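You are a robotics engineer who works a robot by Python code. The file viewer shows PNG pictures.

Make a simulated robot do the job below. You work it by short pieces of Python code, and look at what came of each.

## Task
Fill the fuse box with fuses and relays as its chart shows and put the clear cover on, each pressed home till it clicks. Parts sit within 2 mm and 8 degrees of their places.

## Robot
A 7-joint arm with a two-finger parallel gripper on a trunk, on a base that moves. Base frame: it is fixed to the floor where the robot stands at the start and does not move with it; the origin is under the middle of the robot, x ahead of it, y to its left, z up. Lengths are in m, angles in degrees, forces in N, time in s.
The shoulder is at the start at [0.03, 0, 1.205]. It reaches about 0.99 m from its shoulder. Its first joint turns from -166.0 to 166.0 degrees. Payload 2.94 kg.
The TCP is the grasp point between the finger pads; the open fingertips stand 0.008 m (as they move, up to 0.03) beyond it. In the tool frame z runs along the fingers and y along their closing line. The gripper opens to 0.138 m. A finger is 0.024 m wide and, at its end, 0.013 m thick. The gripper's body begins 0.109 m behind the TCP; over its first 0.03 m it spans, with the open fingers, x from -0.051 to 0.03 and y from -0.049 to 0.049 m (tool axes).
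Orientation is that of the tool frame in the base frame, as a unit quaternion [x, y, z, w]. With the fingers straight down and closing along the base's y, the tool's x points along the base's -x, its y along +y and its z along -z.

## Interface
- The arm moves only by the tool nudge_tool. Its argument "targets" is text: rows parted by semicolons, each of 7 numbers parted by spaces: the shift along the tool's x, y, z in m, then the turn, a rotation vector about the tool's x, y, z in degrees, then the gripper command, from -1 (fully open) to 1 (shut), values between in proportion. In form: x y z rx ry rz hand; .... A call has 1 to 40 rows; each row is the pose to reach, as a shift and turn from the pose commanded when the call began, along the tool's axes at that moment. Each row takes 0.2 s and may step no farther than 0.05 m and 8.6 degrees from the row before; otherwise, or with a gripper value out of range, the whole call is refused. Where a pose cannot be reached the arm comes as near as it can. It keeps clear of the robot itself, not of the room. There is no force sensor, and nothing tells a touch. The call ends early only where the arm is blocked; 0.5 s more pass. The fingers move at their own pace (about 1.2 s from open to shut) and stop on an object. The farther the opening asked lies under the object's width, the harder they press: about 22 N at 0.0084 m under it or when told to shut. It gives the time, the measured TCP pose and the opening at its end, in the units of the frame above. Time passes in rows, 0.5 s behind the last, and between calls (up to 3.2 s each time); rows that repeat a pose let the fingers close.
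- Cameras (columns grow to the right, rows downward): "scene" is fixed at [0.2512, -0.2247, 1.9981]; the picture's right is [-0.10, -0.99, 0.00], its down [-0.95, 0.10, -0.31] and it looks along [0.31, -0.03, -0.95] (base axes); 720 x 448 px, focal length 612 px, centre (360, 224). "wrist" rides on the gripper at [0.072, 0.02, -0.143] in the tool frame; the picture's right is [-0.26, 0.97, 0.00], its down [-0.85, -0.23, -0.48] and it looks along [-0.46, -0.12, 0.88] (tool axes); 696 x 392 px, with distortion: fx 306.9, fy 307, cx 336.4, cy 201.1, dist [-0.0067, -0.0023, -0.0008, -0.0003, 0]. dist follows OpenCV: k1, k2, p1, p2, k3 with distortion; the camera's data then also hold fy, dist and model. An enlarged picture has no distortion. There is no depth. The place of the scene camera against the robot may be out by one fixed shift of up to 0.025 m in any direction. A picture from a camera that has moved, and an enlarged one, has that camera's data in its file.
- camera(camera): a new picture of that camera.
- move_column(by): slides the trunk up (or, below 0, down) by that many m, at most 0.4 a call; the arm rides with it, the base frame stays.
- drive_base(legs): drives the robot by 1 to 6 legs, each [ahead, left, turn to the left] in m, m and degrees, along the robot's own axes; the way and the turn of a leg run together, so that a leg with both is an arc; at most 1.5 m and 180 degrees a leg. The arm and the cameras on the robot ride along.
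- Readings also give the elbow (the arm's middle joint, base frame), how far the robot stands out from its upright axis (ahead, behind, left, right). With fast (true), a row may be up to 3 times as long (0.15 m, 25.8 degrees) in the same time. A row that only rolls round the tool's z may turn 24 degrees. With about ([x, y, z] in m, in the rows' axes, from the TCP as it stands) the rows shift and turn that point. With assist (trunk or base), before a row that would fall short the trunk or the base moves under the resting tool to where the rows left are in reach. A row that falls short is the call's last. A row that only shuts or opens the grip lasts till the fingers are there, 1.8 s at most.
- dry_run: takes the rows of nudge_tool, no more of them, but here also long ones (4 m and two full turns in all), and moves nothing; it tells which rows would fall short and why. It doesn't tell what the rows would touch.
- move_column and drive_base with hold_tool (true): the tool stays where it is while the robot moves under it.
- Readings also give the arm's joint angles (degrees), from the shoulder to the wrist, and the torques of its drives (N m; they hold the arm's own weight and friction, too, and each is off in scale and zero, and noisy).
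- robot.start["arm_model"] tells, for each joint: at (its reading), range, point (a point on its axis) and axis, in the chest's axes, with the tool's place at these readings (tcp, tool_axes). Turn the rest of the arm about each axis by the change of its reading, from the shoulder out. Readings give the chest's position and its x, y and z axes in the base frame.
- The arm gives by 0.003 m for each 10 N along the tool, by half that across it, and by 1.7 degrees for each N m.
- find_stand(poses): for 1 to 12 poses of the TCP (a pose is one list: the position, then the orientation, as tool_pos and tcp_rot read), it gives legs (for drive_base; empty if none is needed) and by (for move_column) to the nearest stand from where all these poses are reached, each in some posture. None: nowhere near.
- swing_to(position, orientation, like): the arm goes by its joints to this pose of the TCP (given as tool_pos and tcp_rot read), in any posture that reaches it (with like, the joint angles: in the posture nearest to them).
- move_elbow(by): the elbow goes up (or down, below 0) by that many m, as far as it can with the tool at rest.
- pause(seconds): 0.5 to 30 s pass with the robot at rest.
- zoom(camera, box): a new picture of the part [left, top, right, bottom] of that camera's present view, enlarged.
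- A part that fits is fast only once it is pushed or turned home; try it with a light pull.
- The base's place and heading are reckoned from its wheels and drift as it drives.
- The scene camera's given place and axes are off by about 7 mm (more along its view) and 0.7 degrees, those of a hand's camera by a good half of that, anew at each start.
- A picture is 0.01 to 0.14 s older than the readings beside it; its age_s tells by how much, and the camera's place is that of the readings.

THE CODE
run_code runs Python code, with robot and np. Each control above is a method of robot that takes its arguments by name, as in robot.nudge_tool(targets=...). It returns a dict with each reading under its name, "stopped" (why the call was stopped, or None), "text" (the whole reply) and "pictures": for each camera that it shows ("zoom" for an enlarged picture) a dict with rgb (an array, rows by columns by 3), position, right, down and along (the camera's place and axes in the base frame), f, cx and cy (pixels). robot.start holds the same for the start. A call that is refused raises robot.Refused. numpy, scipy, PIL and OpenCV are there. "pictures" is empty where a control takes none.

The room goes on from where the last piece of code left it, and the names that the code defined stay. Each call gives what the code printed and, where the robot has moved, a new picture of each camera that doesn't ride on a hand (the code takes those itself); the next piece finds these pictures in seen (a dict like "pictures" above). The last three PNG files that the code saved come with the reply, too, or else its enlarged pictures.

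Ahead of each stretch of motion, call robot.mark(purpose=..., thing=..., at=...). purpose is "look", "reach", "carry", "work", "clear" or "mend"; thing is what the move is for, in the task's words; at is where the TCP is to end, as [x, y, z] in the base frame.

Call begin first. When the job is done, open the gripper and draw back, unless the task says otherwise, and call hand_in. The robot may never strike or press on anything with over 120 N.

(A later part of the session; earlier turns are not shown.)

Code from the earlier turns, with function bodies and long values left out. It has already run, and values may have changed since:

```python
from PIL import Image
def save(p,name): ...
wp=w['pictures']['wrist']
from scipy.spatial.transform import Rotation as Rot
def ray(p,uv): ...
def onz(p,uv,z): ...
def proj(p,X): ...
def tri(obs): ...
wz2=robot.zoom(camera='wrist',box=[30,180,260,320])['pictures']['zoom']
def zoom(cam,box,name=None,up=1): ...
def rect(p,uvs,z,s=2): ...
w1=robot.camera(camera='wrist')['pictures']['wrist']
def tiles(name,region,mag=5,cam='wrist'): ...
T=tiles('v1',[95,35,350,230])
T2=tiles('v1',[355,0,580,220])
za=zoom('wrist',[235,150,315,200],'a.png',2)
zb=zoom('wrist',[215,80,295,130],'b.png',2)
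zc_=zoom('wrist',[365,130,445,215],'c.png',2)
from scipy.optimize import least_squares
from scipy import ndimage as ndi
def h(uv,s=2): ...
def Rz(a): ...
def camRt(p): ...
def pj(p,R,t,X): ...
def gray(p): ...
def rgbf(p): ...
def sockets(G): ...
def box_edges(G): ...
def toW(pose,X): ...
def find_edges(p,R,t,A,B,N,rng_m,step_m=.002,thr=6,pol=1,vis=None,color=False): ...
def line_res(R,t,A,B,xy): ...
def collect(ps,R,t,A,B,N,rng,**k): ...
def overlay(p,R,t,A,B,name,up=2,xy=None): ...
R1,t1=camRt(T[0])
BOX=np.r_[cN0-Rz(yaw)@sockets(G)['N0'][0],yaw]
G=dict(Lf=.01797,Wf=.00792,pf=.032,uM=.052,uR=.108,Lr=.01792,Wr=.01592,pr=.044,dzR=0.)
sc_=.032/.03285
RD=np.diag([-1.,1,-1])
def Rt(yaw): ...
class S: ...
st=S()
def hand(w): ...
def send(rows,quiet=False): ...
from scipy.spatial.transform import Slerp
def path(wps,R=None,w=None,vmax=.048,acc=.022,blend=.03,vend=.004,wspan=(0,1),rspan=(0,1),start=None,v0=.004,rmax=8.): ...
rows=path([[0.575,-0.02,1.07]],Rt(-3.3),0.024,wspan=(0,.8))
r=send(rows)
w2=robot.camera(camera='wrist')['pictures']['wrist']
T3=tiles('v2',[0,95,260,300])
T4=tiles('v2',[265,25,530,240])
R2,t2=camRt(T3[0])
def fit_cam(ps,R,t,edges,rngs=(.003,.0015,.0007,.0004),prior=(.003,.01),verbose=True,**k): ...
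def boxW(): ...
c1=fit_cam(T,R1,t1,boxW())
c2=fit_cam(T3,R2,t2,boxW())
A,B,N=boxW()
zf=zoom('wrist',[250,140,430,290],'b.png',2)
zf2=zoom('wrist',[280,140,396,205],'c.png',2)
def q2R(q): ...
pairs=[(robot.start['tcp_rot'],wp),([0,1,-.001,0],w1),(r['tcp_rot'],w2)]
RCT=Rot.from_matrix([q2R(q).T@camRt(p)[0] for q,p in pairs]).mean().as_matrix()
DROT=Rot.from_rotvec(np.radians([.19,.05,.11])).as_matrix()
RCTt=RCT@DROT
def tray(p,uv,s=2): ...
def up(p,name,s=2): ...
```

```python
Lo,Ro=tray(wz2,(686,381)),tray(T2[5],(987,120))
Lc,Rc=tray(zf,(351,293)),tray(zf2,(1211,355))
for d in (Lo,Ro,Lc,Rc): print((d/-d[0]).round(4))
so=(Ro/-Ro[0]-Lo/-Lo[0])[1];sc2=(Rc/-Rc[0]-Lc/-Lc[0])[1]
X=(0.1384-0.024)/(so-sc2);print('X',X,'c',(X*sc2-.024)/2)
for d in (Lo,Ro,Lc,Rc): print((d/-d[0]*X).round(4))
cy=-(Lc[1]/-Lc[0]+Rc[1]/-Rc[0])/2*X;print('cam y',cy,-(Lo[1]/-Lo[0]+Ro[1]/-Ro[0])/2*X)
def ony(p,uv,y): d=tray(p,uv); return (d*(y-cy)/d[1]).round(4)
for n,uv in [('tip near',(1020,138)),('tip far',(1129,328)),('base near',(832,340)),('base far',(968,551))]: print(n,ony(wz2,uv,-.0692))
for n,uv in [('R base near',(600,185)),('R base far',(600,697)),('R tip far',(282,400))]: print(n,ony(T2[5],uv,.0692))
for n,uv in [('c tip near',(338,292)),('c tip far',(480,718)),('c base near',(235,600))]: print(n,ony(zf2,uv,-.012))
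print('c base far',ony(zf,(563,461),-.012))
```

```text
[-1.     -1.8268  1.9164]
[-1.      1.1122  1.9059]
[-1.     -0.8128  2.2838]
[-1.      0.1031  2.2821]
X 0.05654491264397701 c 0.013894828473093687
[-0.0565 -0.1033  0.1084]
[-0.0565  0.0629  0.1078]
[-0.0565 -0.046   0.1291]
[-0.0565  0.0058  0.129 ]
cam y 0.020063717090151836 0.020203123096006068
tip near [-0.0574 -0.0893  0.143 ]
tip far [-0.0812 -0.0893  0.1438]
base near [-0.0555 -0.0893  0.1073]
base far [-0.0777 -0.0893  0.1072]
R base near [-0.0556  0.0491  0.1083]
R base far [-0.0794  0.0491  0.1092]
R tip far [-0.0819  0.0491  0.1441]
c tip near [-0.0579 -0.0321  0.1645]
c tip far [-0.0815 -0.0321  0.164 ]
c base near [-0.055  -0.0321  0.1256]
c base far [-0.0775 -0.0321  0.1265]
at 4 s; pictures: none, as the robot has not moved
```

```python
def withpose(p,c):
    q=dict(p);q['right'],q['down'],q['along']=c[0][:,0],c[0][:,1],c[0][:,2];q['position']=c[1];return q
for a,b in zip([(538,152),(650,130),(673,341),(566,361),(471,405),(655,637),(612,759),(453,725),(493,605)],[(590,349),(662,334),(698,462),(630,477),(582,493),(702,658),(690,729),(577,715),(586,643)]):
    X,e=tri([(withpose(zc_,c1),h(a)),(withpose(zf,c2),h(b))]);print(X.round(4),np.round(e,5))
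```

```text
[ 0.6735 -0.0754  0.8854] [1.e-05 1.e-05]
[ 0.674  -0.0577  0.8873] [6.e-05 6.e-05]
[ 0.7098 -0.0603  0.8888] [0.00016 0.00016]
[ 0.7094 -0.0778  0.8876] [1.e-05 1.e-05]
[ 0.7185 -0.0942  0.8748] [0.00033 0.00033]
[ 0.754  -0.0739  0.9062] [0. 0.]
[ 0.7773 -0.0847  0.9035] [0.0001 0.0001]
[ 0.7621 -0.1099  0.9056] [5.e-05 5.e-05]
[ 0.74   -0.0991  0.9074] [0.00028 0.00028]
at 4 s; pictures: none, as the robot has not moved
```

```python
import itertools
def sil(c,R,hd,r,t,trim=.0012,all_vis=False):
    """silhouette lines of a rounded box seen from t: A,B,N,ids"""
    A=[];B=[];N=[];ids=[];tl=R.T@(t-c);hi=np.array(hd)-r
    for ax in range(3):
        o=[k for k in range(3) if k!=ax]
        for s0,s1 in itertools.product((1,-1),(1,-1)):
            f0=s0*tl[o[0]]>hd[o[0]];f1=s1*tl[o[1]]>hd[o[1]]
            if f0!=f1 or (all_vis and f0 and f1): ids.append((ax,s0,s1,bool(f0 and f1)))
    return ids
def sil_lines(ids,c,R,hd,r,t,trim=.0008):
    A=[];B=[];N=[];tl=R.T@(t-c);hi=np.array(hd)-r
    for ax,s0,s1,inner in ids:
        o=[k for k in range(3) if k!=ax]
        m=np.zeros(3);m[o[0]]=s0*hi[o[0]];m[o[1]]=s1*hi[o[1]]
        d=np.eye(3)[ax];n=np.cross(d,m-tl);n/=np.linalg.norm(n)
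        out=np.zeros(3);out[o[0]]=s0;out[o[1]]=s1
        if inner: m=m+out*r*.707
        else:
            n*=np.sign(n@out);m=m+n*r
        A.append(c+R@(m-d*(hi[ax]-trim)));B.append(c+R@(m+d*(hi[ax]-trim)));N.append(R@n)
    return np.array(A),np.array(B),np.array(N)
def occluded(X,t,boxes,margin=.0007):
    occ=np.zeros(len(X),bool)
    for c,R,hd in boxes:
        o=R.T@(t-c);D=(X-t)@R;hd=np.array(hd)+margin
        with np.errstate(divide='ignore',invalid='ignore'):
            a=(-hd-o)/D;b=(hd-o)/D
        lo=np.minimum(a,b).max(1);hi=np.maximum(a,b).min(1)
        occ|=(lo<hi)&(lo<1)&(hi>0)
    return occ
RACKV=[[20,40,40,70,20,50],[70,50,40,30,30,70],[60,30,30,60,20,0]]
for n,uv in [('00',(1018,273)),('00b',(1211,220)),('00c',(1030,659)),('01',(579,397)),('02',(157,516))]: print(n,onz(withpose(T4[1],c2),h(uv),.887).round(4))
for uv in [(1172,312),(1277,287),(1273,612),(1184,640)]: print(onz(withpose(T4[1],c2),h(uv),.909).round(4))
print(onz(withpose(T4[1],c2),h((1074,312)),.887))
```

```text
00 [0.5648 0.1411 0.887 ]
00b [0.5659 0.1591 0.887 ]
00c [0.6018 0.1391 0.887 ]
01 [0.5625 0.099  0.887 ]
02 [0.5601 0.057  0.887 ]
[0.5685 0.1448 0.909 ]
[0.5694 0.154  0.909 ]
[0.5982 0.1523 0.909 ]
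[0.5982 0.1441 0.909 ]
[0.57003728 0.14594161 0.887     ]
at 4 s; pictures: none, as the robot has not moved
```

```python
RK=dict(pu=.054,pv=.042,L=.0182,W=.0089)
def hold_c(RK,r_,c_): return np.array([(r_-1)*RK['pu'],(2.5-c_)*RK['pv'],0])
yaw=np.radians(-3.3)
RACK=np.r_[np.array([.5648,.1411,.887])-Rz(yaw)@(hold_c(RK,0,0)+[-RK['L'],-RK['W'],0]),yaw]
print(toW(RACK,hold_c(RK,2,5)),'expect',np.mean([[.6735,-.0754],[.674,-.0577],[.7098,-.0603],[.7094,-.0778]],0))
FH=np.array([.0146,.0045,.011])
present={(a,b) for a in range(3) for b in range(6) if RACKV[a][b]}
def rack_edges(RK):
    A=[];B=[];N=[]
    for a in range(3):
        for b in range(6):
            c=hold_c(RK,a,b);L,W=RK['L'],RK['W']
            for s in (1,-1):
                A.append(c+[-L+.001,s*W,0]);B.append(c+[L-.001,s*W,0]);N.append([0,s,0])
                for s2 in (1,-1):
                    A.append(c+[s*L,s2*.002,0]);B.append(c+[s*L,s2*(W-.001),0]);N.append([s,0,0])
    return np.array(A),np.array(B),np.array(N,float)
def rack_boxes(): return [(toW(RACK,hold_c(RK,a,b)+[0,0,FH[2]])[0],Rz(RACK[3]),FH) for a,b in present]
def rack_sil_mask(A,B,N,t):
    # only edges whose side face is hidden (true silhouettes)
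    return (((t-(A+B)/2)*N).sum(1)<0)
views=[(T2,c1),(T4,c2)]
keys=['pu','pv','L','W']
for rng in (.002,.001,.0006,.0005):
    A,B,N=rack_edges(RK);Aw,Bw,Nw=toW(RACK,A),toW(RACK,B),N@Rz(RACK[3]).T;obs=[]
    for ps,c in views:
        mk=rack_sil_mask(Aw,Bw,Nw,c[1]);bx=rack_boxes()
        obs.append(collect(ps,c[0],c[1],Aw,Bw,Nw,rng,pol=-1,thr=10,vis=lambda X,t,ix:mk[ix]&~occluded(X,t,bx,.001)))
    def f(x):
        g=dict(zip(keys,x[4:]));A,B,_=rack_edges(g);A=toW(x,A);B=toW(x,B)
        return np.concatenate([line_res(c[0],c[1],A[o[0]],B[o[0]],o[1]) for (ps,c),o in zip(views,obs)])*1000
    s=least_squares(f,np.r_[RACK,[RK[k] for k in keys]],loss='cauchy',f_scale=rng*100,x_scale=1e-3)
    RACK=s.x[:4];RK=dict(zip(keys,s.x[4:]))
    print(len(s.fun),np.median(abs(s.fun)).round(3),RACK.round(4),np.degrees(RACK[3]).round(2),{k:round(v*1000,2) for k,v in RK.items()})
A,B,N=rack_edges(RK);A=toW(RACK,A);B=toW(RACK,B)
for c,R,hd in rack_boxes():
    ids=sil(c,R,hd,.0008,c2[1],all_vis=True);a,b,n=sil_lines(ids,c,R,hd,.0008,c2[1]);A=np.r_[A,a];B=np.r_[B,b]
overlay(T4[1],c2[0],c2[1],A,B,'a.png',xy=obs[1][1]);overlay(T4[0],c2[0],c2[1],A,B,'b.png',xy=obs[1][1]);
```

```text
[[ 0.67921461 -0.06693112  0.887     ]] expect [ 0.691675 -0.0678  ]
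281 0.003 [-0.133   0.0848  0.8886 -0.0577] -3.31 {'pu': np.float64(-13.98), 'pv': np.float64(41.98), 'L': np.float64(716.11), 'W': np.float64(8.87)}
438 0.008 [-0.1858  0.0877  0.8887 -0.0577] -3.3 {'pu': np.float64(-14.22), 'pv': np.float64(41.98), 'L': np.float64(768.71), 'W': np.float64(8.87)}
419 0.006 [-0.2335  0.0905  0.8886 -0.0577] -3.31 {'pu': np.float64(-14.23), 'pv': np.float64(41.97), 'L': np.float64(816.48), 'W': np.float64(8.93)}
408 0.005 [-0.2457  0.0912  0.8886 -0.0577] -3.31 {'pu': np.float64(-14.22), 'pv': np.float64(41.96), 'L': np.float64(828.7), 'W': np.float64(8.94)}
at 4 s; pictures: a.png, b.png
```

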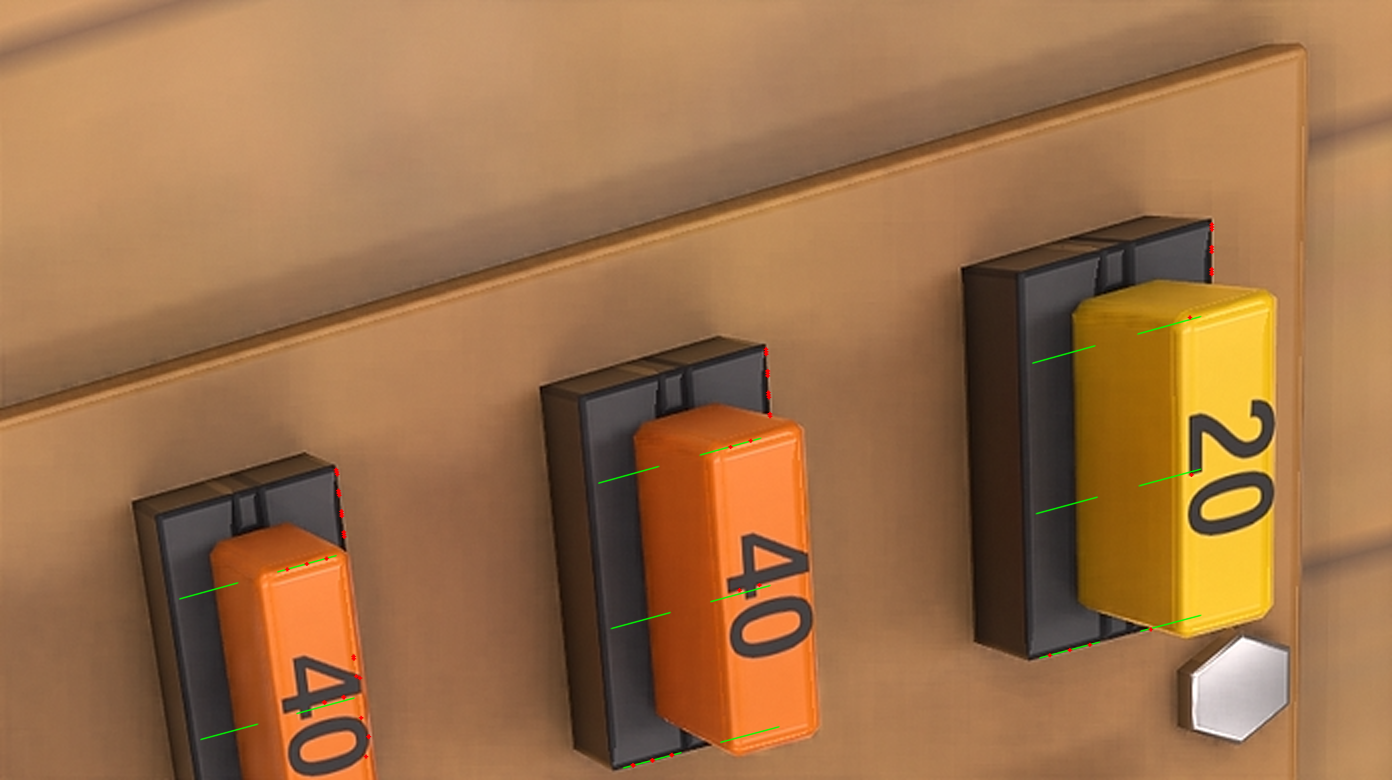

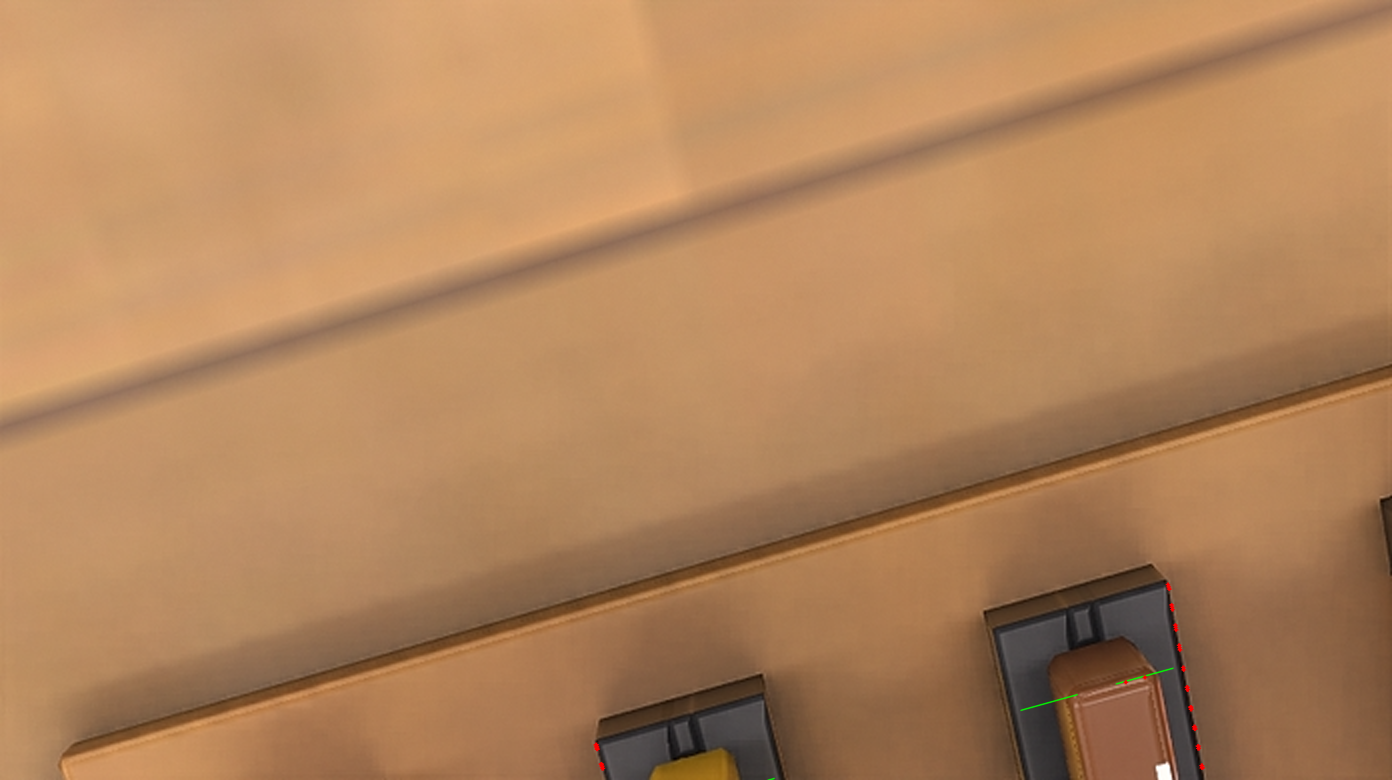

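```python
RK=dict(pu=.060,pv=.042,L=.018,W=.0089,H=.014)
RACK=np.r_[np.array([.5648,.1411,.8886])-Rz(yaw)@(hold_c(RK,0,0)+[-RK['L'],-RK['W'],0]),yaw]
def rack_edges(RK):
    """all 12 edges of each holder with the two face normals"""
    A=[];B=[];N1=[];N2=[];hd=np.array([RK['L'],RK['W'],RK['H']/2])
    for a in range(3):
        for b in range(6):
            c=hold_c(RK,a,b)-[0,0,hd[2]]
            for ax in range(3):
                o=[k for k in range(3) if k!=ax];d=np.eye(3)[ax]
                for s0,s1 in itertools.product((1,-1),(1,-1)):
                    n1=np.eye(3)[o[0]]*s0;n2=np.eye(3)[o[1]]*s1;m=c+(n1+n2)*hd
                    A.append(m-d*(hd[ax]-.001));B.append(m+d*(hd[ax]-.001));N1.append(n1);N2.append(n2)
    return np.array(A),np.array(B),np.array(N1),np.array(N2)
def rack_vis(t):
    A,B,N1,N2=rack_edges(RK);Q=Rz(RACK[3]).T;A=toW(RACK,A);B=toW(RACK,B);N1=N1@Q;N2=N2@Q
    v=t-(A+B)/2;d1=(v*N1).sum(1);d2=(v*N2).sum(1)
    mk=(d1>0)!=(d2>0)
    N=np.where((d1>0)[:,None],N2,N1)
    return A,B,N,mk
keys=['pu','pv','L','W','H']
for rng in (.002,.001,.0006,.0005):
    obs=[]
    for ps,c in views:
        Aw,Bw,Nw,mk=rack_vis(c[1]);bx=rack_boxes()
        obs.append(collect(ps,c[0],c[1],Aw,Bw,Nw,rng,pol=-1,thr=10,vis=lambda X,t,ix:mk[ix]&~occluded(X,t,bx,.001)))
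    def f(x):
        g=dict(zip(keys,x[4:]));A,B,_,_=rack_edges(g);A=toW(x,A);B=toW(x,B)
        return np.concatenate([line_res(c[0],c[1],A[o[0]],B[o[0]],o[1]) for (ps,c),o in zip(views,obs)])*1000
    s=least_squares(f,np.r_[RACK,[RK[k] for k in keys]],loss='cauchy',f_scale=rng*100,x_scale=1e-3)
    RACK=s.x[:4];RK=dict(zip(keys,s.x[4:]))
    print(len(s.fun),np.median(abs(s.fun)).round(3),RACK.round(4),np.degrees(RACK[3]).round(2),{k:round(v*1000,2) for k,v in RK.items()})
A,B,N,mk=rack_vis(c2[1]);A=A[mk];B=B[mk]
for c,R,hd in rack_boxes():
    ids=sil(c,R,hd,.0008,c2[1],all_vis=True);a,b,n=sil_lines(ids,c,R,hd,.0008,c2[1]);A=np.r_[A,a];B=np.r_[B,b]
overlay(T4[1],c2[0],c2[1],A,B,'a.png',xy=obs[1][1]);overlay(T4[3],c2[0],c2[1],A,B,'b.png',xy=obs[1][1]);
```

```text
1878 0.043 [ 0.6372  0.0402  0.8886 -0.0575] -3.29 {'pu': np.float64(59.96), 'pv': np.float64(41.97), 'L': np.float64(18.46), 'W': np.float64(8.96), 'H': np.float64(12.93)}
1794 0.041 [ 0.6372  0.0402  0.8886 -0.0575] -3.29 {'pu': np.float64(59.95), 'pv': np.float64(41.97), 'L': np.float64(18.46), 'W': np.float64(8.96), 'H': np.float64(12.89)}
1796 0.041 [ 0.6372  0.0402  0.8886 -0.0575] -3.29 {'pu': np.float64(59.96), 'pv': np.float64(41.97), 'L': np.float64(18.46), 'W': np.float64(8.97), 'H': np.float64(12.89)}
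1793 0.04 [ 0.6372  0.0402  0.8886 -0.0575] -3.29 {'pu': np.float64(59.95), 'pv': np.float64(41.97), 'L': np.float64(18.46), 'W': np.float64(8.97), 'H': np.float64(12.88)}
at 4 s; pictures: a.png, b.png
```

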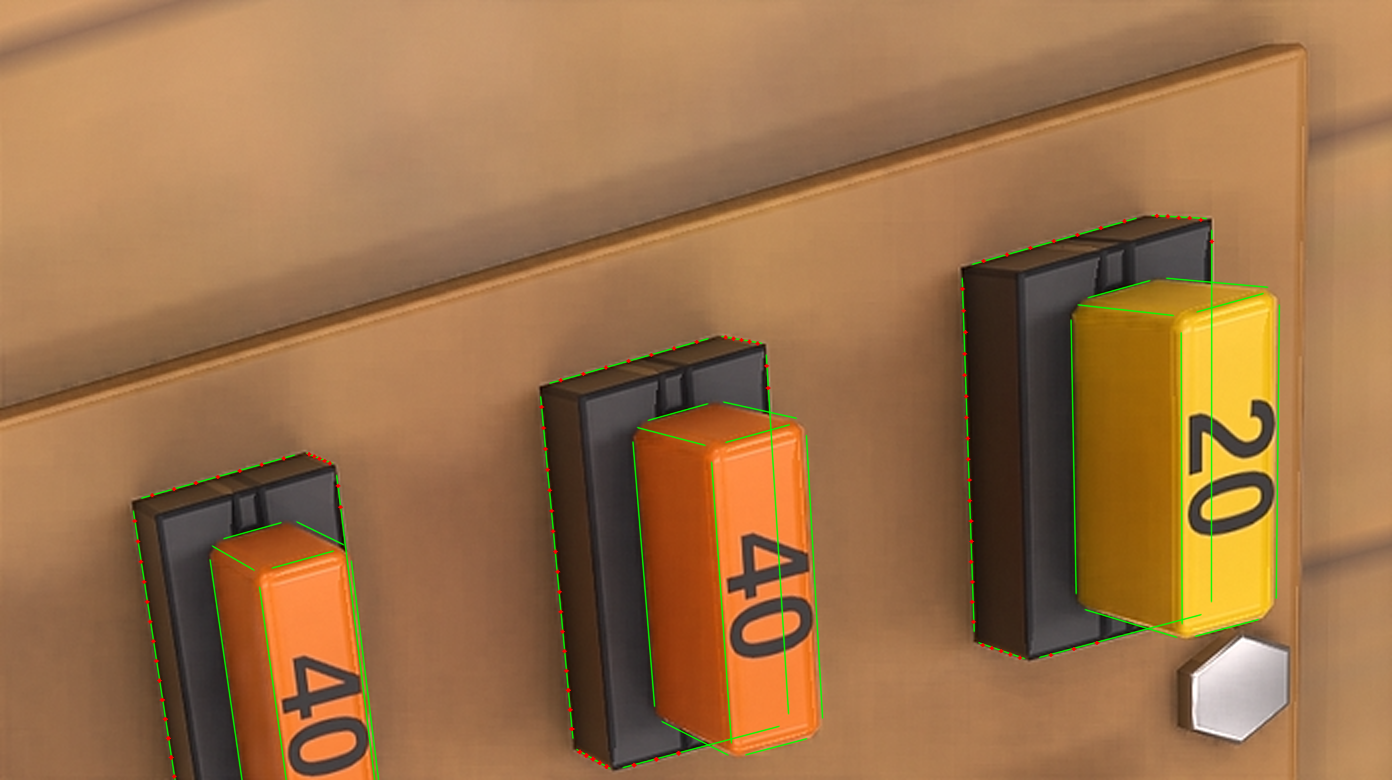

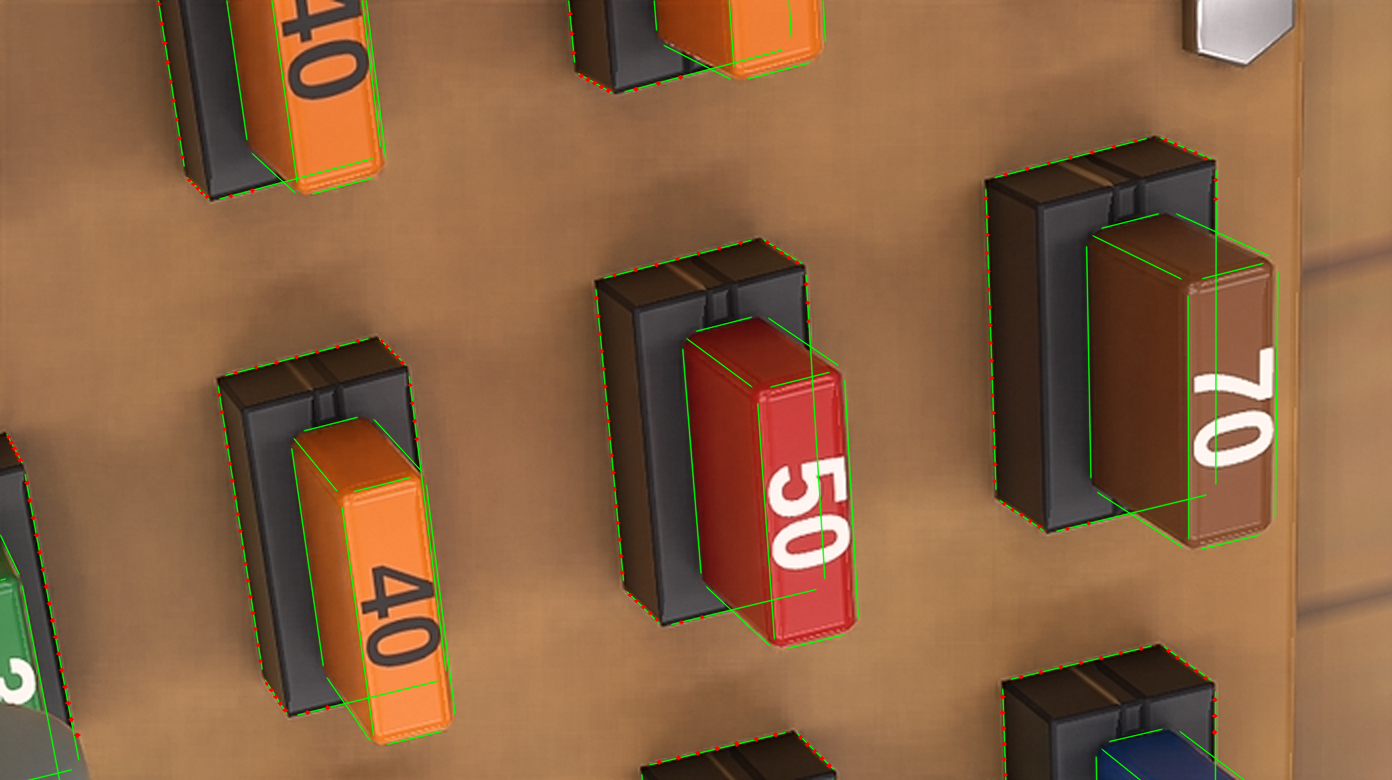

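```python
RK.update(pu=.05996,pv=.04197)
# common fuse size
FR=.0008
x=np.r_[FH,0,0,0]
for rng in (.0008,.0005,.0004):
    obs=[]
    for ps,c in views:
        for (a,b) in present:
            c0=toW(RACK,hold_c(RK,a,b))[0];Rf=Rz(RACK[3]);cc=c0+Rf@(x[3:]+[0,0,x[2]])
            ids=sil(cc,Rf,x[:3],FR,c[1]);A,B,N=sil_lines(ids,cc,Rf,x[:3],FR,c[1])
            i,xy,m=collect(ps,c[0],c[1],A,B,N,rng,color=True,thr=12)
            if len(i): obs.append((c,c0,ids,i,xy))
    def f(x):
        o=[]
        for c,c0,ids,i,xy in obs:
            A,B,N=sil_lines(ids,c0+Rf@(x[3:]+[0,0,x[2]]),Rf,x[:3],FR,c[1]);o.append(line_res(c[0],c[1],A[i],B[i],xy))
        return np.concatenate(o)*1000
    s=least_squares(f,x,loss='cauchy',f_scale=rng*100,x_scale=1e-3);x=s.x;print(len(s.fun),np.median(abs(s.fun)).round(3),(x*1000).round(2))
FH=x[:3].copy()
# socket interior from v1 clicks (N0), assuming symmetry
pb=withpose(zb,c1);cN0=toW(BOX,sockets(G)['N0'][0])[0]
def loc(p,uv,dz,c): return ((onz(p,h(uv),BOX[2]+dz)-c)@Rz(BOX[3])*1000).round(2)
for dz in (-.004,-.005,-.006):
    print(dz,[loc(pb,uv,dz,cN0) for uv in [(936,162),(963,156),(1060,487),(1034,493)]])
pa=withpose(za,c1);cR0=toW(BOX,sockets(G)['R0'][0])[0]
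for dz in (-.004,-.005,-.006):
    print(dz,[loc(pa,uv,dz,cR0) for uv in [(896,545),(919,539),(1055,512),(1078,507)]])
print('seam',[loc(pa,(1059,192),dz,cR0) for dz in (-.004,-.005,-.006)],'floor',[loc(pa,(1073,148),dz,cR0) for dz in (-.016,-.018,-.02)])
```

```text
1400 0.092 [14.41  4.23 10.89 -0.18 -0.23  0.47]
1333 0.082 [14.39  4.21 10.93 -0.22 -0.27  0.53]
1326 0.081 [14.39  4.21 10.93 -0.23 -0.28  0.54]
-0.004 [array([-14.01,  -0.93,  -4.  ]), array([-14.  ,   1.42,  -4.  ]), array([13.74,  1.37, -4.  ]), array([13.77, -0.98, -4.  ])]
-0.005 [array([-13.91,  -1.16,  -5.  ]), array([-13.9,   1.2,  -5. ]), array([13.91,  1.15, -5.  ]), array([13.93, -1.21, -5.  ])]
-0.006 [array([-13.81,  -1.39,  -6.  ]), array([-13.8 ,   0.98,  -6.  ]), array([14.08,  0.92, -6.  ]), array([14.1 , -1.44, -6.  ])]
-0.004 [array([13.69, -8.75, -4.  ]), array([13.53, -6.39, -4.  ]), array([13.48,  7.26, -4.  ]), array([13.43,  9.58, -4.  ])]
-0.005 [array([14.11, -9.02, -5.  ]), array([13.96, -6.66, -5.  ]), array([13.91,  7.03, -5.  ]), array([13.86,  9.35, -5.  ])]
-0.006 [array([14.54, -9.29, -6.  ]), array([14.38, -6.92, -6.  ]), array([14.33,  6.8 , -6.  ]), array([14.28,  9.13, -6.  ])]
seam [array([-18.2 ,  16.32,  -4.  ]), array([-17.85,  16.12,  -5.  ]), array([-17.5 ,  15.91,  -6.  ])] floor [array([-18.06,  16.33, -16.  ]), array([-17.38,  15.93, -18.  ]), array([-16.7 ,  15.52, -20.  ])]
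at 4 s; pictures: none, as the robot has not moved
```

```python
FH=np.array([.0145,.0043,.011]); RH=np.array([.014,.012,.013])
TIP=np.array([-.0696,-.0201,.165])   # fingertip point from the camera, tool axes
seated={}
def part_boxes():
    b=rack_boxes();Sx=sockets(G)
    for n,hd in seated.items(): b.append((toW(BOX,Sx[n][0]+[0,0,-.005+hd[2]])[0],Rz(BOX[3]),hd))
    return b
def toolpose(R,t):
    Rtool=R@RCTt.T;return Rtool,t+Rtool@TIP
def finger_boxes(R,t,w):
    Rtool,tip=toolpose(R,t);b=[]
    for s in (1,-1):
        for hx,y0,y1,z0,z1 in [(.013,0,.015,-.04,0.001),(.016,0,.027,-.09,-.022),(.02,.003,.045,-.16,-.07)]:
            b.append((tip+Rtool@[0,s*(w/2+(y0+y1)/2),(z0+z1)/2],Rtool,np.array([hx,(y1-y0)/2,(z1-z0)/2])))
    return b
st.dt=np.array([.001,.0004,.0014])
def locate(ps,extra=None,rngs=(.003,.0015,.0007,.0004),verbose=True):
    Rg,tg=camRt(ps[0]);R0=Rg@DROT;t0=tg+st.dt;x=np.zeros(6);w=st.r['gripper_width']
    def pose(x): return R0@Rot.from_rotvec(x[:3]).as_matrix(),t0+x[3:]
    for rng in rngs:
        R,t=pose(x);bx=part_boxes()+finger_boxes(R,t,w)+(extra(R,t) if extra else [])
        A1,B1,N1=boxW();i1,xy1,_=collect(ps,R,t,A1,B1,N1,rng,thr=10,vis=lambda X,t,ix:~occluded(X,t,bx,.001))
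        A2,B2,N2,mk=rack_vis(t);i2,xy2,_=collect(ps,R,t,A2,B2,N2,rng,pol=-1,thr=10,vis=lambda X,t,ix:mk[ix]&~occluded(X,t,bx,.001))
        A=np.r_[A1[i1],A2[i2]];B=np.r_[B1[i1],B2[i2]];xy=np.r_[xy1,xy2]
        f=lambda x:np.r_[line_res(*pose(x),A,B,xy)*1000,x[:3]/.005*.05,x[3:]/.003*.05]
        s=least_squares(f,x,loss='cauchy',f_scale=max(rng*100,.05),x_scale=1e-3);x=s.x
    res=s.fun[:-6];R,t=pose(x);Rtool,tip=toolpose(R,t)
    st.dt=t-tg
    e=tip-(st.p+st.R@[0,0,.03]);er=np.degrees(Rot.from_matrix(Rtool@st.R.T).as_rotvec())
    if verbose: print('loc n',len(i1),len(i2),'med %.3f'%np.median(abs(res)),'inl %.2f'%(abs(res)<.12).mean(),'drot',np.degrees(x[:3]).round(2),'dt',(st.dt*1000).round(1),'| tip',tip.round(4),'e',(e*1000).round(2),'er',er.round(2))
    o=S();o.R,o.t,o.Rtool,o.tip,o.e,o.er,o.A,o.B,o.xy,o.ps=R,t,Rtool,tip,e,er,A,B,xy,ps;o.p=st.p.copy();o.Rc=st.R.copy();o.r=st.r;o.inl=(abs(res)<.12).mean()
    LOCS.append(o);return o
LOCS=[]
L=locate(T3+T4)
YAW=-3.28
def cmd_for(tip,R,e): return np.array(tip)-e-R@[0,0,.03]
fc=toW(RACK,hold_c(RK,0,2))[0];tipg=fc+[0,0,.022-.013]
pg=cmd_for(tipg,Rt(YAW),L.e);print(tipg,pg)
rows=path([pg+[0,0,.06],pg],Rt(YAW),0.024,blend=.045,vend=.003)
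print([np.round(x[0],3) for x in rows])
robot.mark(purpose='reach',thing='40 fuse',at=pg.tolist())
send(rows)
def snap(region=(120,10,580,300),mag=3): return tiles('tmp',list(region),mag)
ps=snap();L=locate(ps)
print('tip-target',((L.tip-tipg)*1000).round(2))
zz=zoom('wrist',[250,120,430,240],'a.png',2)
```

```text
loc n 925 563 med 0.021 inl 0.98 drot [-0.03 -0.03  0.05] dt [0.9 0.4 1.5] | tip [ 0.5738 -0.0212  1.0487] e [-1.24 -1.21  8.7 ] er [-0.39  0.21  0.19]
[0.57859256 0.06456072 0.89755743] [0.57982977 0.06577069 0.91885653]
[array([ 0.576, -0.011,  1.06 ]), array([0.577, 0.012, 1.036]), array([0.578, 0.039, 1.007]), array([0.579, 0.057, 0.978]), array([0.58 , 0.065, 0.948]), array([0.58 , 0.066, 0.928]), array([0.58 , 0.066, 0.919])]
t 6.3 cmd [0.5798 0.0658 0.9189] meas [0.5807, 0.065, 0.9182] [0.028, 1.0, 0.0, 0.001] w 0.024 tq [-0.98, -18.2, 1.35, -4.95, 0.1, -0.15, 0.1] stopped None
loc n 0 444 med 0.021 inl 0.93 drot [0.02 0.03 0.02] dt [ 1.7 -1.2  1.7] | tip [0.5781 0.0641 0.8966] e [-1.77 -1.63  7.79] er [-0.09 -0.05  0.1 ]
tip-target [-0.53 -0.42 -0.91]
at 6 s; pictures: scene, a.png
```

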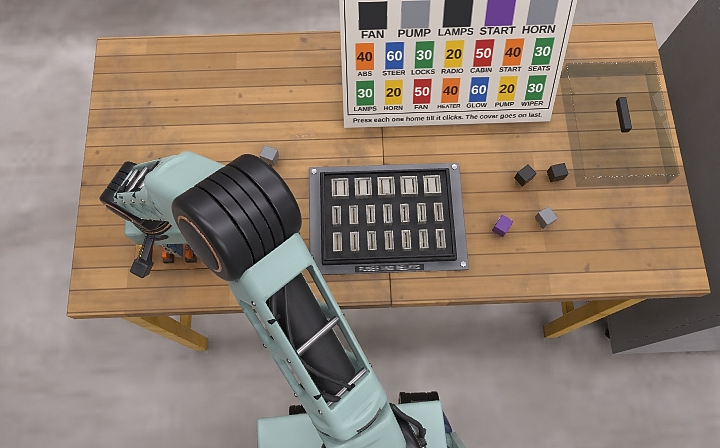

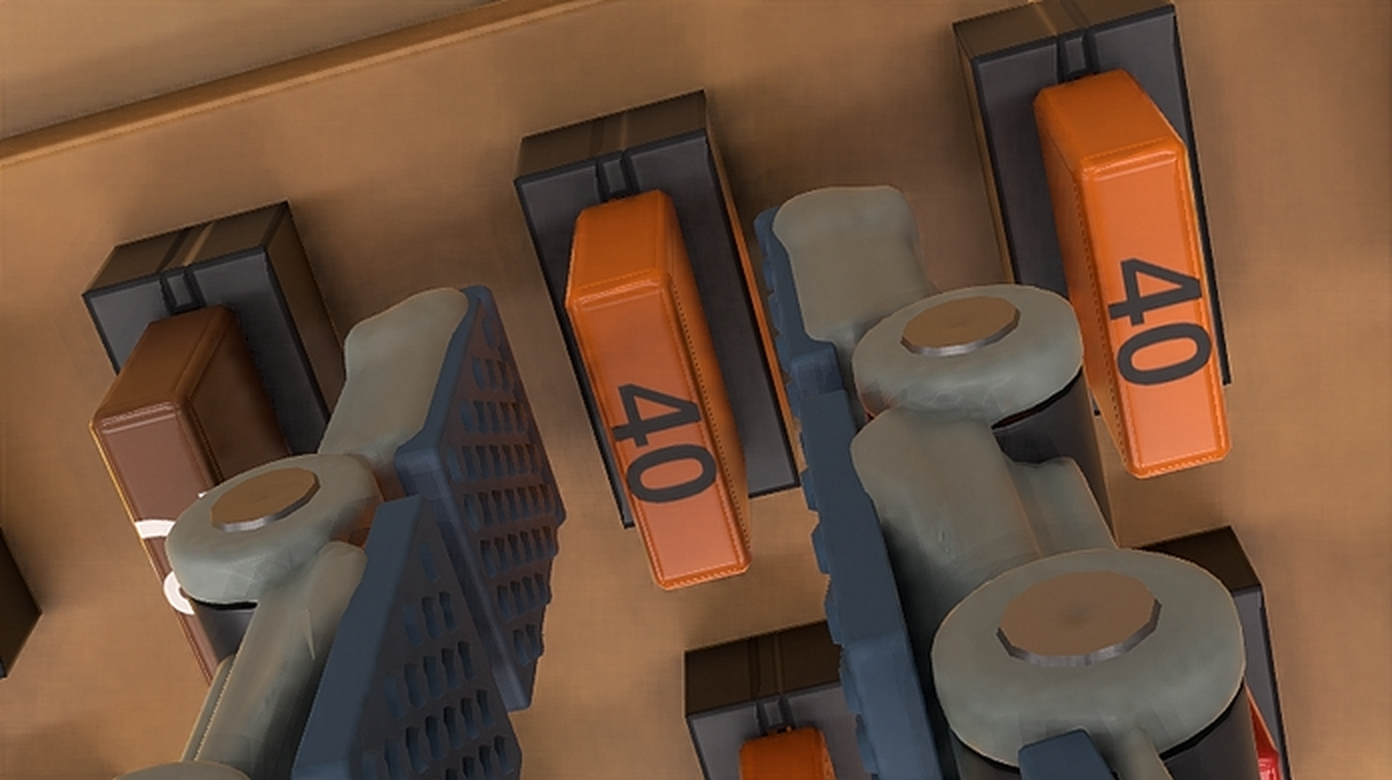

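```python
send([(st.p,st.R,0.0)])
ps=snap();L=locate(ps)
zz=zoom('wrist',[280,130,396,225],'a.png',2)
```

```text
t 7.0 cmd [0.5798 0.0658 0.9189] meas [0.5807, 0.065, 0.9183] [0.028, 1.0, 0.0, 0.001] w 0.0089 tq [-0.49, -17.63, 1.42, -5.23, 0.12, -0.04, 0.02] stopped None
loc n 0 411 med 0.026 inl 0.94 drot [0.14 0.   0.01] dt [ 2.1 -1.1  1.9] | tip [0.578  0.0643 0.8968] e [-1.85 -1.48  7.91] er [-0.08  0.06  0.1 ]
at 7 s; pictures: scene, a.png
```

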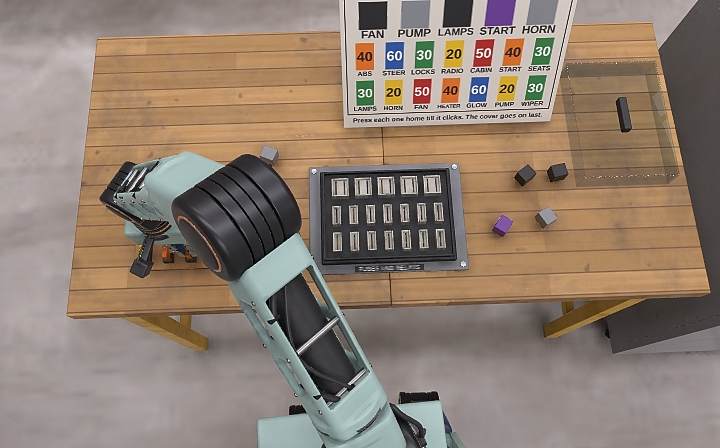

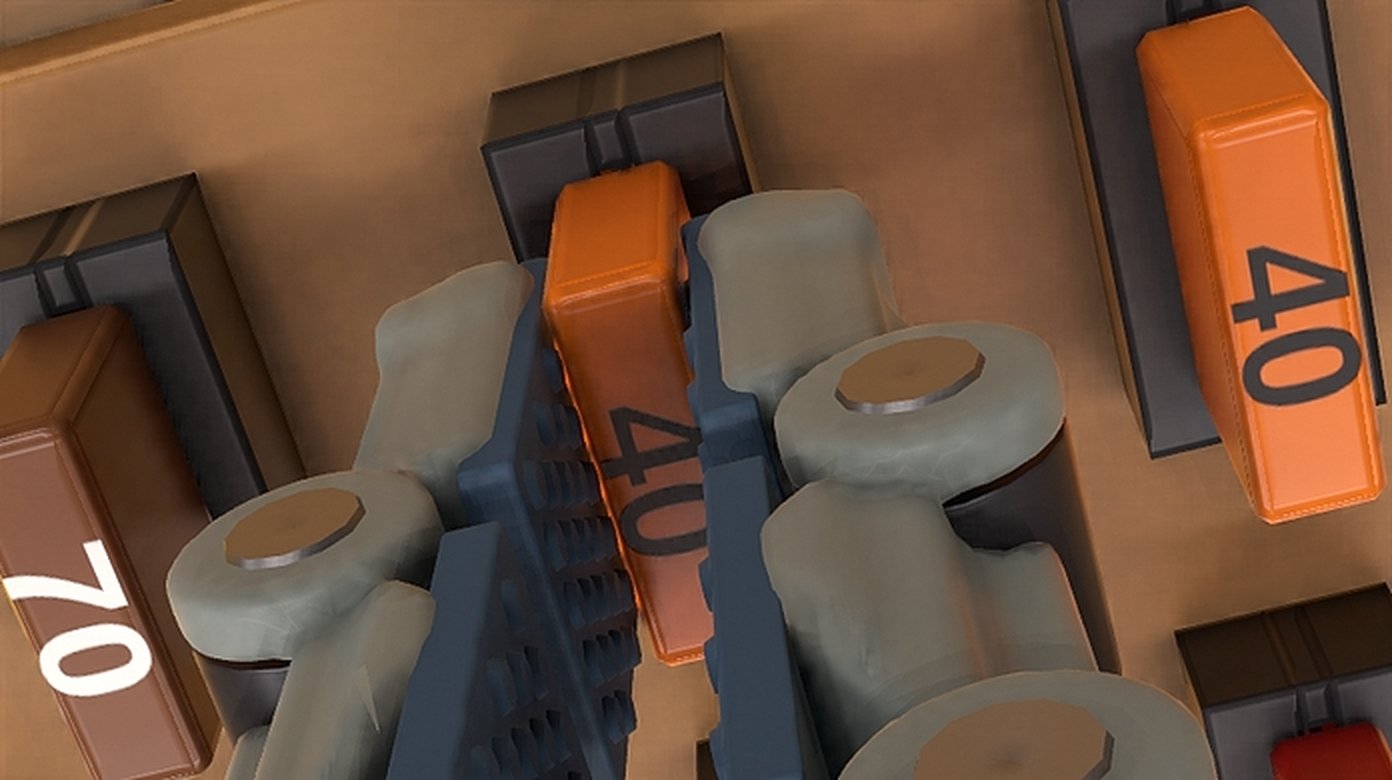

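```python
Lg=L
def sock(n): return toW(BOX,sockets(G)[n][0])[0]
e=np.array([-.0015,-.0015,.008])
tiph=sock('M0')+[0,0,.025]
ph=cmd_for(tiph,Rt(YAW),e);ztr=0.968-.008+.03
rows=path([[st.p[0],st.p[1],ztr],[ph[0],ph[1],ztr],ph],Rt(YAW),0.0,blend=[.045,.025],vend=.003,v0=.003)
print([np.round(x[0],3).tolist() for x in rows])
robot.mark(purpose='carry',thing='40 fuse',at=(ph-[0,0,.022]).tolist())
send(rows)
ps=snap((60,10,520,300));L=locate(ps)
print('tip-target',((L.tip-tiph)*1000).round(2))
zz=zoom('wrist',[280,115,396,215],'a.png',2)
zz2=zoom('wrist',[290,120,380,170],'b.png',2)
```

```text
[[0.58, 0.066, 0.932], [0.58, 0.064, 0.962], [0.582, 0.049, 0.983], [0.587, 0.018, 0.99], [0.593, -0.027, 0.99], [0.6, -0.072, 0.99], [0.607, -0.117, 0.99], [0.613, -0.16, 0.99], [0.617, -0.191, 0.99], [0.62, -0.208, 0.98], [0.62, -0.212, 0.961], [0.62, -0.212, 0.952]]
t 9.8 cmd [ 0.6203 -0.2117  0.952 ] meas [0.6212, -0.2142, 0.9525] [0.028, 1.0, 0.0, 0.002] w 0.0089 tq [-0.93, -14.7, 0.65, -5.14, 0.04, 0.06, 0.1] stopped None
loc n 1124 0 med 0.019 inl 1.00 drot [ 0.01 -0.06 -0.12] dt [ 0.5 -0.3  1.8] | tip [ 0.6195 -0.2141  0.9323] e [-0.77 -2.4  10.28] er [-0.11 -0.05  0.14]
tip-target [ 0.73 -0.9   2.28]
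at 10 s; pictures: scene, a.png, b.png
```

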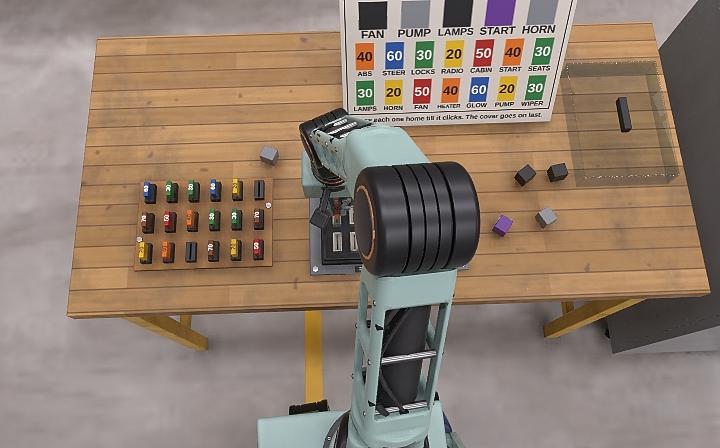

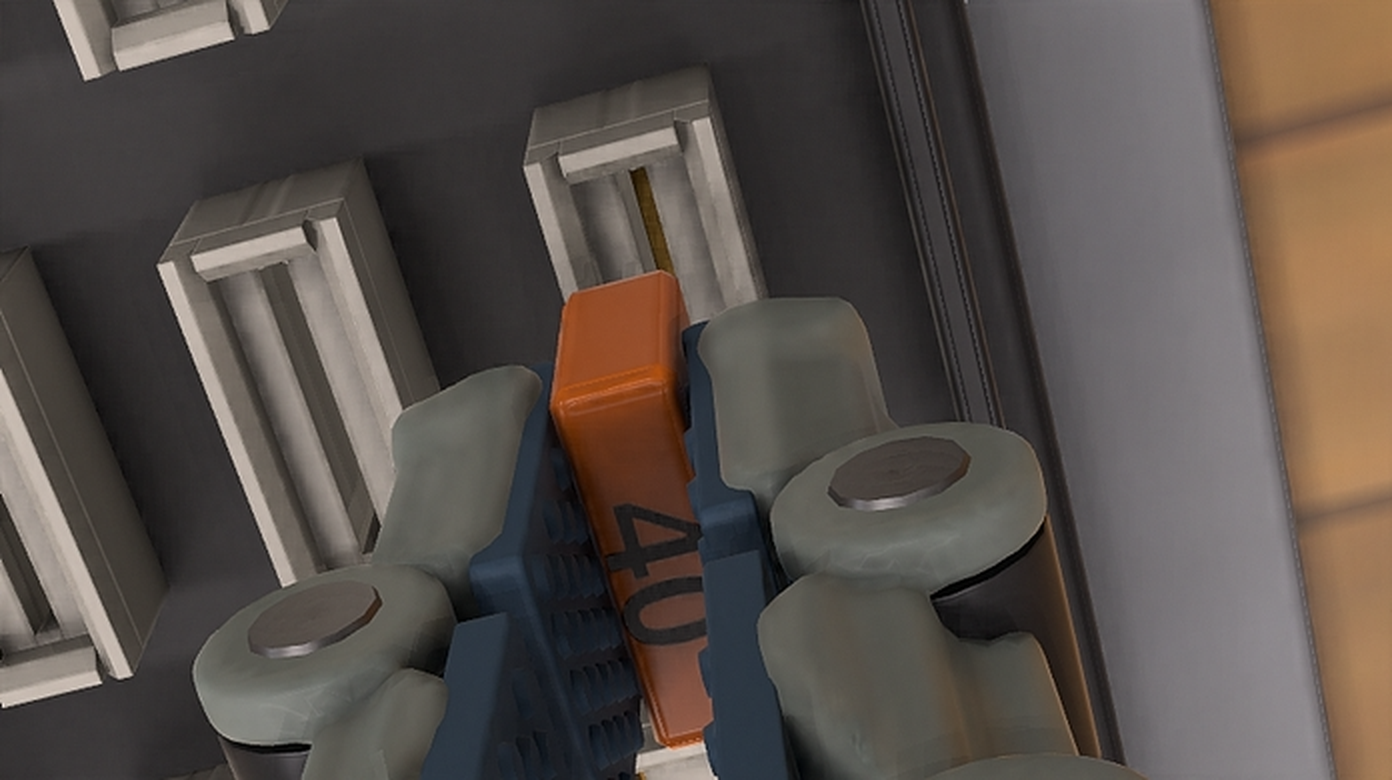

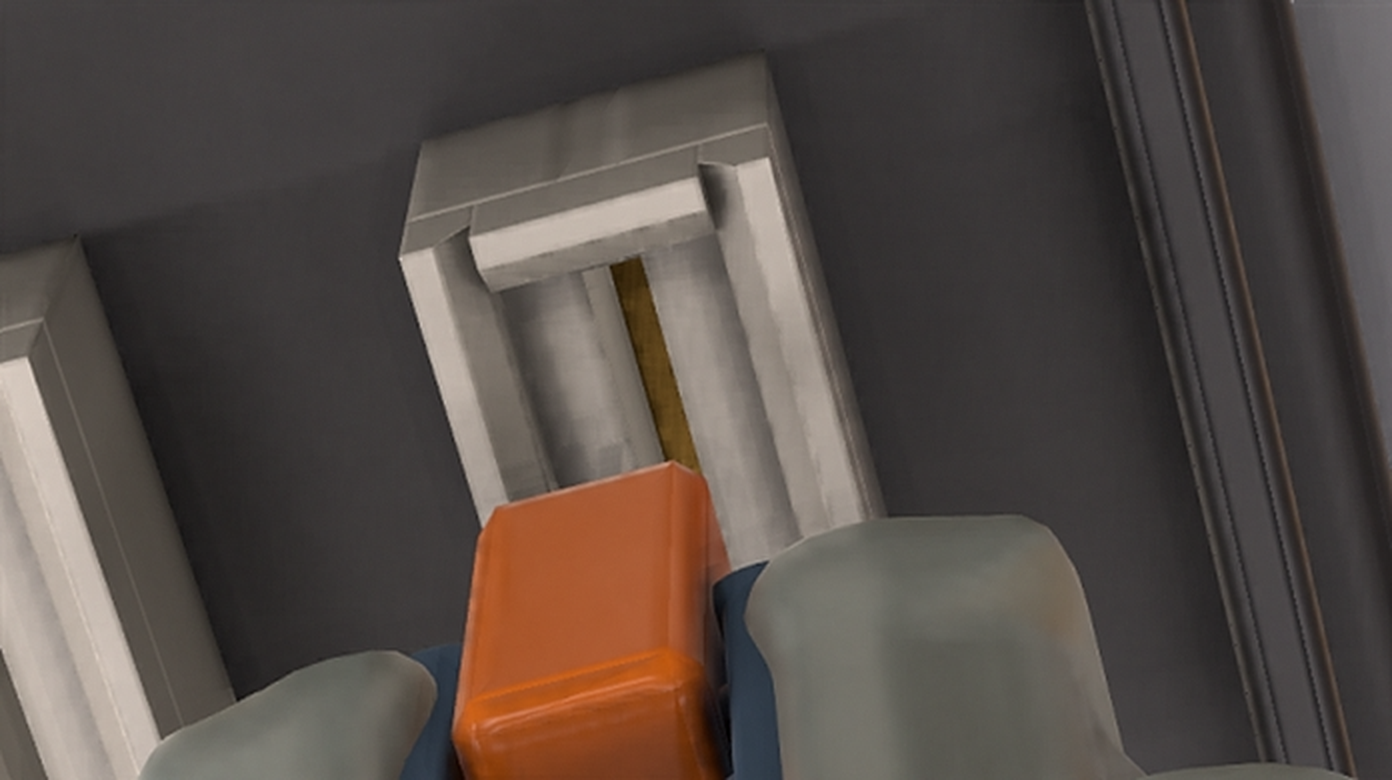

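```python
def sil_lines(ids,c,R,hd,r,t,trim=.0006):
    A=[];B=[];N=[];tl=R.T@(t-c);hi=np.array(hd)-r
    for ax,s0,s1,inner in ids:
        o=[k for k in range(3) if k!=ax]
        m=np.zeros(3);m[o[0]]=s0*hi[o[0]];m[o[1]]=s1*hi[o[1]]
        d=np.eye(3)[ax];n=np.cross(d,m-tl);n/=np.linalg.norm(n)
        out=np.zeros(3);out[o[0]]=s0;out[o[1]]=s1
        if inner: m=m+out*r*.5
        else:
            n*=np.sign(n@out);k=o[0] if abs(n[o[0]])>abs(n[o[1]]) else o[1];m[k]+=out[k]*r
        A.append(c+R@(m-d*(hi[ax]-trim)));B.append(c+R@(m+d*(hi[ax]-trim)));N.append(R@n)
    return np.array(A),np.array(B),np.array(N)
class V: pass
vs=[(T2,c1[0],c1[1],.138),(T4,c2[0],c2[1],.024),(LOCS[1].ps,LOCS[1].R,LOCS[1].t,.024)]
x=np.r_[.0145,.00445,.011,.001,0,0,0];Rf=Rz(RACK[3])
for rng in (.0006,.0004,.0003):
    obs=[]
    for ps_,R_,t_,w_ in vs:
        fb=finger_boxes(R_,t_,w_)
        for (a,b) in present:
            c0=toW(RACK,hold_c(RK,a,b))[0];cc=c0+Rf@(x[4:]+[0,0,x[2]])
            ids=sil(cc,Rf,x[:3],x[3],t_);A,B,N=sil_lines(ids,cc,Rf,x[:3],x[3],t_)
            i,xy,m=collect(ps_,R_,t_,A,B,N,rng,color=True,thr=12,vis=lambda X,t,ix:~occluded(X,t,fb))
            if len(i): obs.append((R_,t_,c0,ids,i,xy))
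    def f(x):
        o=[]
        for R_,t_,c0,ids,i,xy in obs:
            A,B,N=sil_lines(ids,c0+Rf@(x[4:]+[0,0,x[2]]),Rf,x[:3],x[3],t_);o.append(line_res(R_,t_,A[i],B[i],xy))
        return np.concatenate(o)*1000
    s=least_squares(f,x,loss='cauchy',f_scale=.05,x_scale=1e-3);x=s.x;print(len(s.fun),np.median(abs(s.fun)).round(3),(x*1000).round(2))
```

```text
1483 0.053 [14.65  4.51 10.84  1.1   0.04 -0.02  0.16]
1459 0.05 [14.65  4.51 10.83  1.1   0.04 -0.02  0.16]
1456 0.05 [14.65  4.51 10.83  1.1   0.04 -0.02  0.16]
at 10 s; pictures: none, as the robot has not moved
```

```python
FH=np.array([.01463,.0045,.01083]);FR=.0011
def tight_fingers(R,t,w):
    Rtool,tip=toolpose(R,t);b=[]
    for s in (1,-1):
        for hx,y0,y1,z0,z1 in [(.0125,0.0004,.014,-.04,0.0005),(.015,0.0004,.027,-.09,-.034),(.02,.003,.045,-.16,-.07)]:
            b.append((tip+Rtool@[0,s*(w/2+(y0+y1)/2),(z0+z1)/2],Rtool,np.array([hx,(y1-y0)/2,(z1-z0)/2])))
    return b
def fit_part(ps,R,t,c0,R0,hd,r,sig_t,sig_r,w,rngs=(.001,.0005,.0003),occ=(),name=None,thr=7,step=.0007):
    x=np.zeros(6);fb=tight_fingers(R,t,w)+list(occ)
    def pose(x): return c0+R0@x[:3],R0@Rot.from_rotvec(x[3:]).as_matrix()
    for rng in rngs:
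        c,Rp=pose(x);ids=sil(c,Rp,hd,r,t);A,B,N=sil_lines(ids,c,Rp,hd,r,t)
        i,xy,m=collect(ps,R,t,A,B,N,rng,color=True,thr=thr,step_m=step,vis=lambda X,t,ix:~occluded(X,t,fb,0))
        def f(x):
            A,B,N=sil_lines(ids,*pose(x),hd,r,t)
            return np.r_[line_res(R,t,A[i],B[i],xy)*1000,x[:3]/sig_t*.1,x[3:]/np.radians(sig_r)*.1]
        def loss(z):
            rho=np.array([np.log1p(z),1/(1+z),-1/(1+z)**2]);rho[0,-6:]=z[-6:];rho[1,-6:]=1;rho[2,-6:]=0;return rho
        s=least_squares(f,x,loss=loss,f_scale=max(.04,rng*100),x_scale=1e-3);x=s.x
    res=s.fun[:-6];c,Rp=pose(x)
    print('part n',len(i),np.bincount(i,minlength=len(ids)),'med %.3f'%np.median(abs(res)),'inl %.2f'%(abs(res)<.1).mean(),'dx',(x[:3]*1000).round(2),'dr',np.degrees(x[3:]).round(2))
    if name:
        A,B,N=sil_lines(ids,c,Rp,hd,r,t);overlay(ps[0],R,t,A,B,name,xy=xy)
    return c,Rp
def held_prior(L,Lg,cg):
    """part centre cg (world, upright) at the grasp, carried along with the tool"""
    loc=Lg.Rtool.T@(cg-Lg.tip);loc[1]=0
    Rl=Lg.Rtool.T@Rz(RACK[3]);pitch=Rot.from_matrix(RD@Rl).as_rotvec()[1]
    return L.tip+L.Rtool@loc,L.Rtool@RD@Rot.from_rotvec([0,pitch,0]).as_matrix()
def report(c,Rp,hd,n,blade=.0125):
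    Q=Rz(BOX[3]);seat=sock(n)-[0,0,.005]
    bt=Q.T@(c-Rp[:,2]*(hd[2]+blade)-seat);bb=Q.T@(c-Rp[:,2]*hd[2]-seat);rv=np.degrees(Rot.from_matrix(Q.T@Rp).as_rotvec())
    print(n,'blade tip',(bt*1000).round(2),'body bottom',(bb*1000).round(2),'rot',rv.round(2));return bt,bb,rv
cg=fc+[0,0,FH[2]]
c0,R0=held_prior(L,Lg,cg);report(c0,R0,FH,'M0')
c,Rp=fit_part([zz],L.R,L.t,c0,R0,FH,FR,np.array([.001,.001,.0007]),np.array([.7,1.5,.7]),.0089,name='a.png')
bt,bb,rv=report(c,Rp,FH,'M0')
print('in tool',(L.Rtool.T@(c-L.tip)*1000).round(2),np.degrees(Rot.from_matrix(RD@L.Rtool.T@Rp).as_rotvec()).round(2))
```

```text
M0 blade tip [ 1.42 -0.89 11.57] body bottom [ 1.39 -0.87 24.07] rot [-0.11 -0.11  0.13]
part n 61 [ 3 25  0  7  0 26] med 0.012 inl 0.97 dx [-0.19  0.3  -0.06] dr [-0.89 -2.44  0.57]
M0 blade tip [ 2.22 -0.95 11.54] body bottom [ 1.66 -0.73 24.02] rot [-0.99 -2.54  0.7 ]
in tool [-0.4   0.3  -2.56] [-0.89 -2.49  0.57]
at 10 s; pictures: a.png
```

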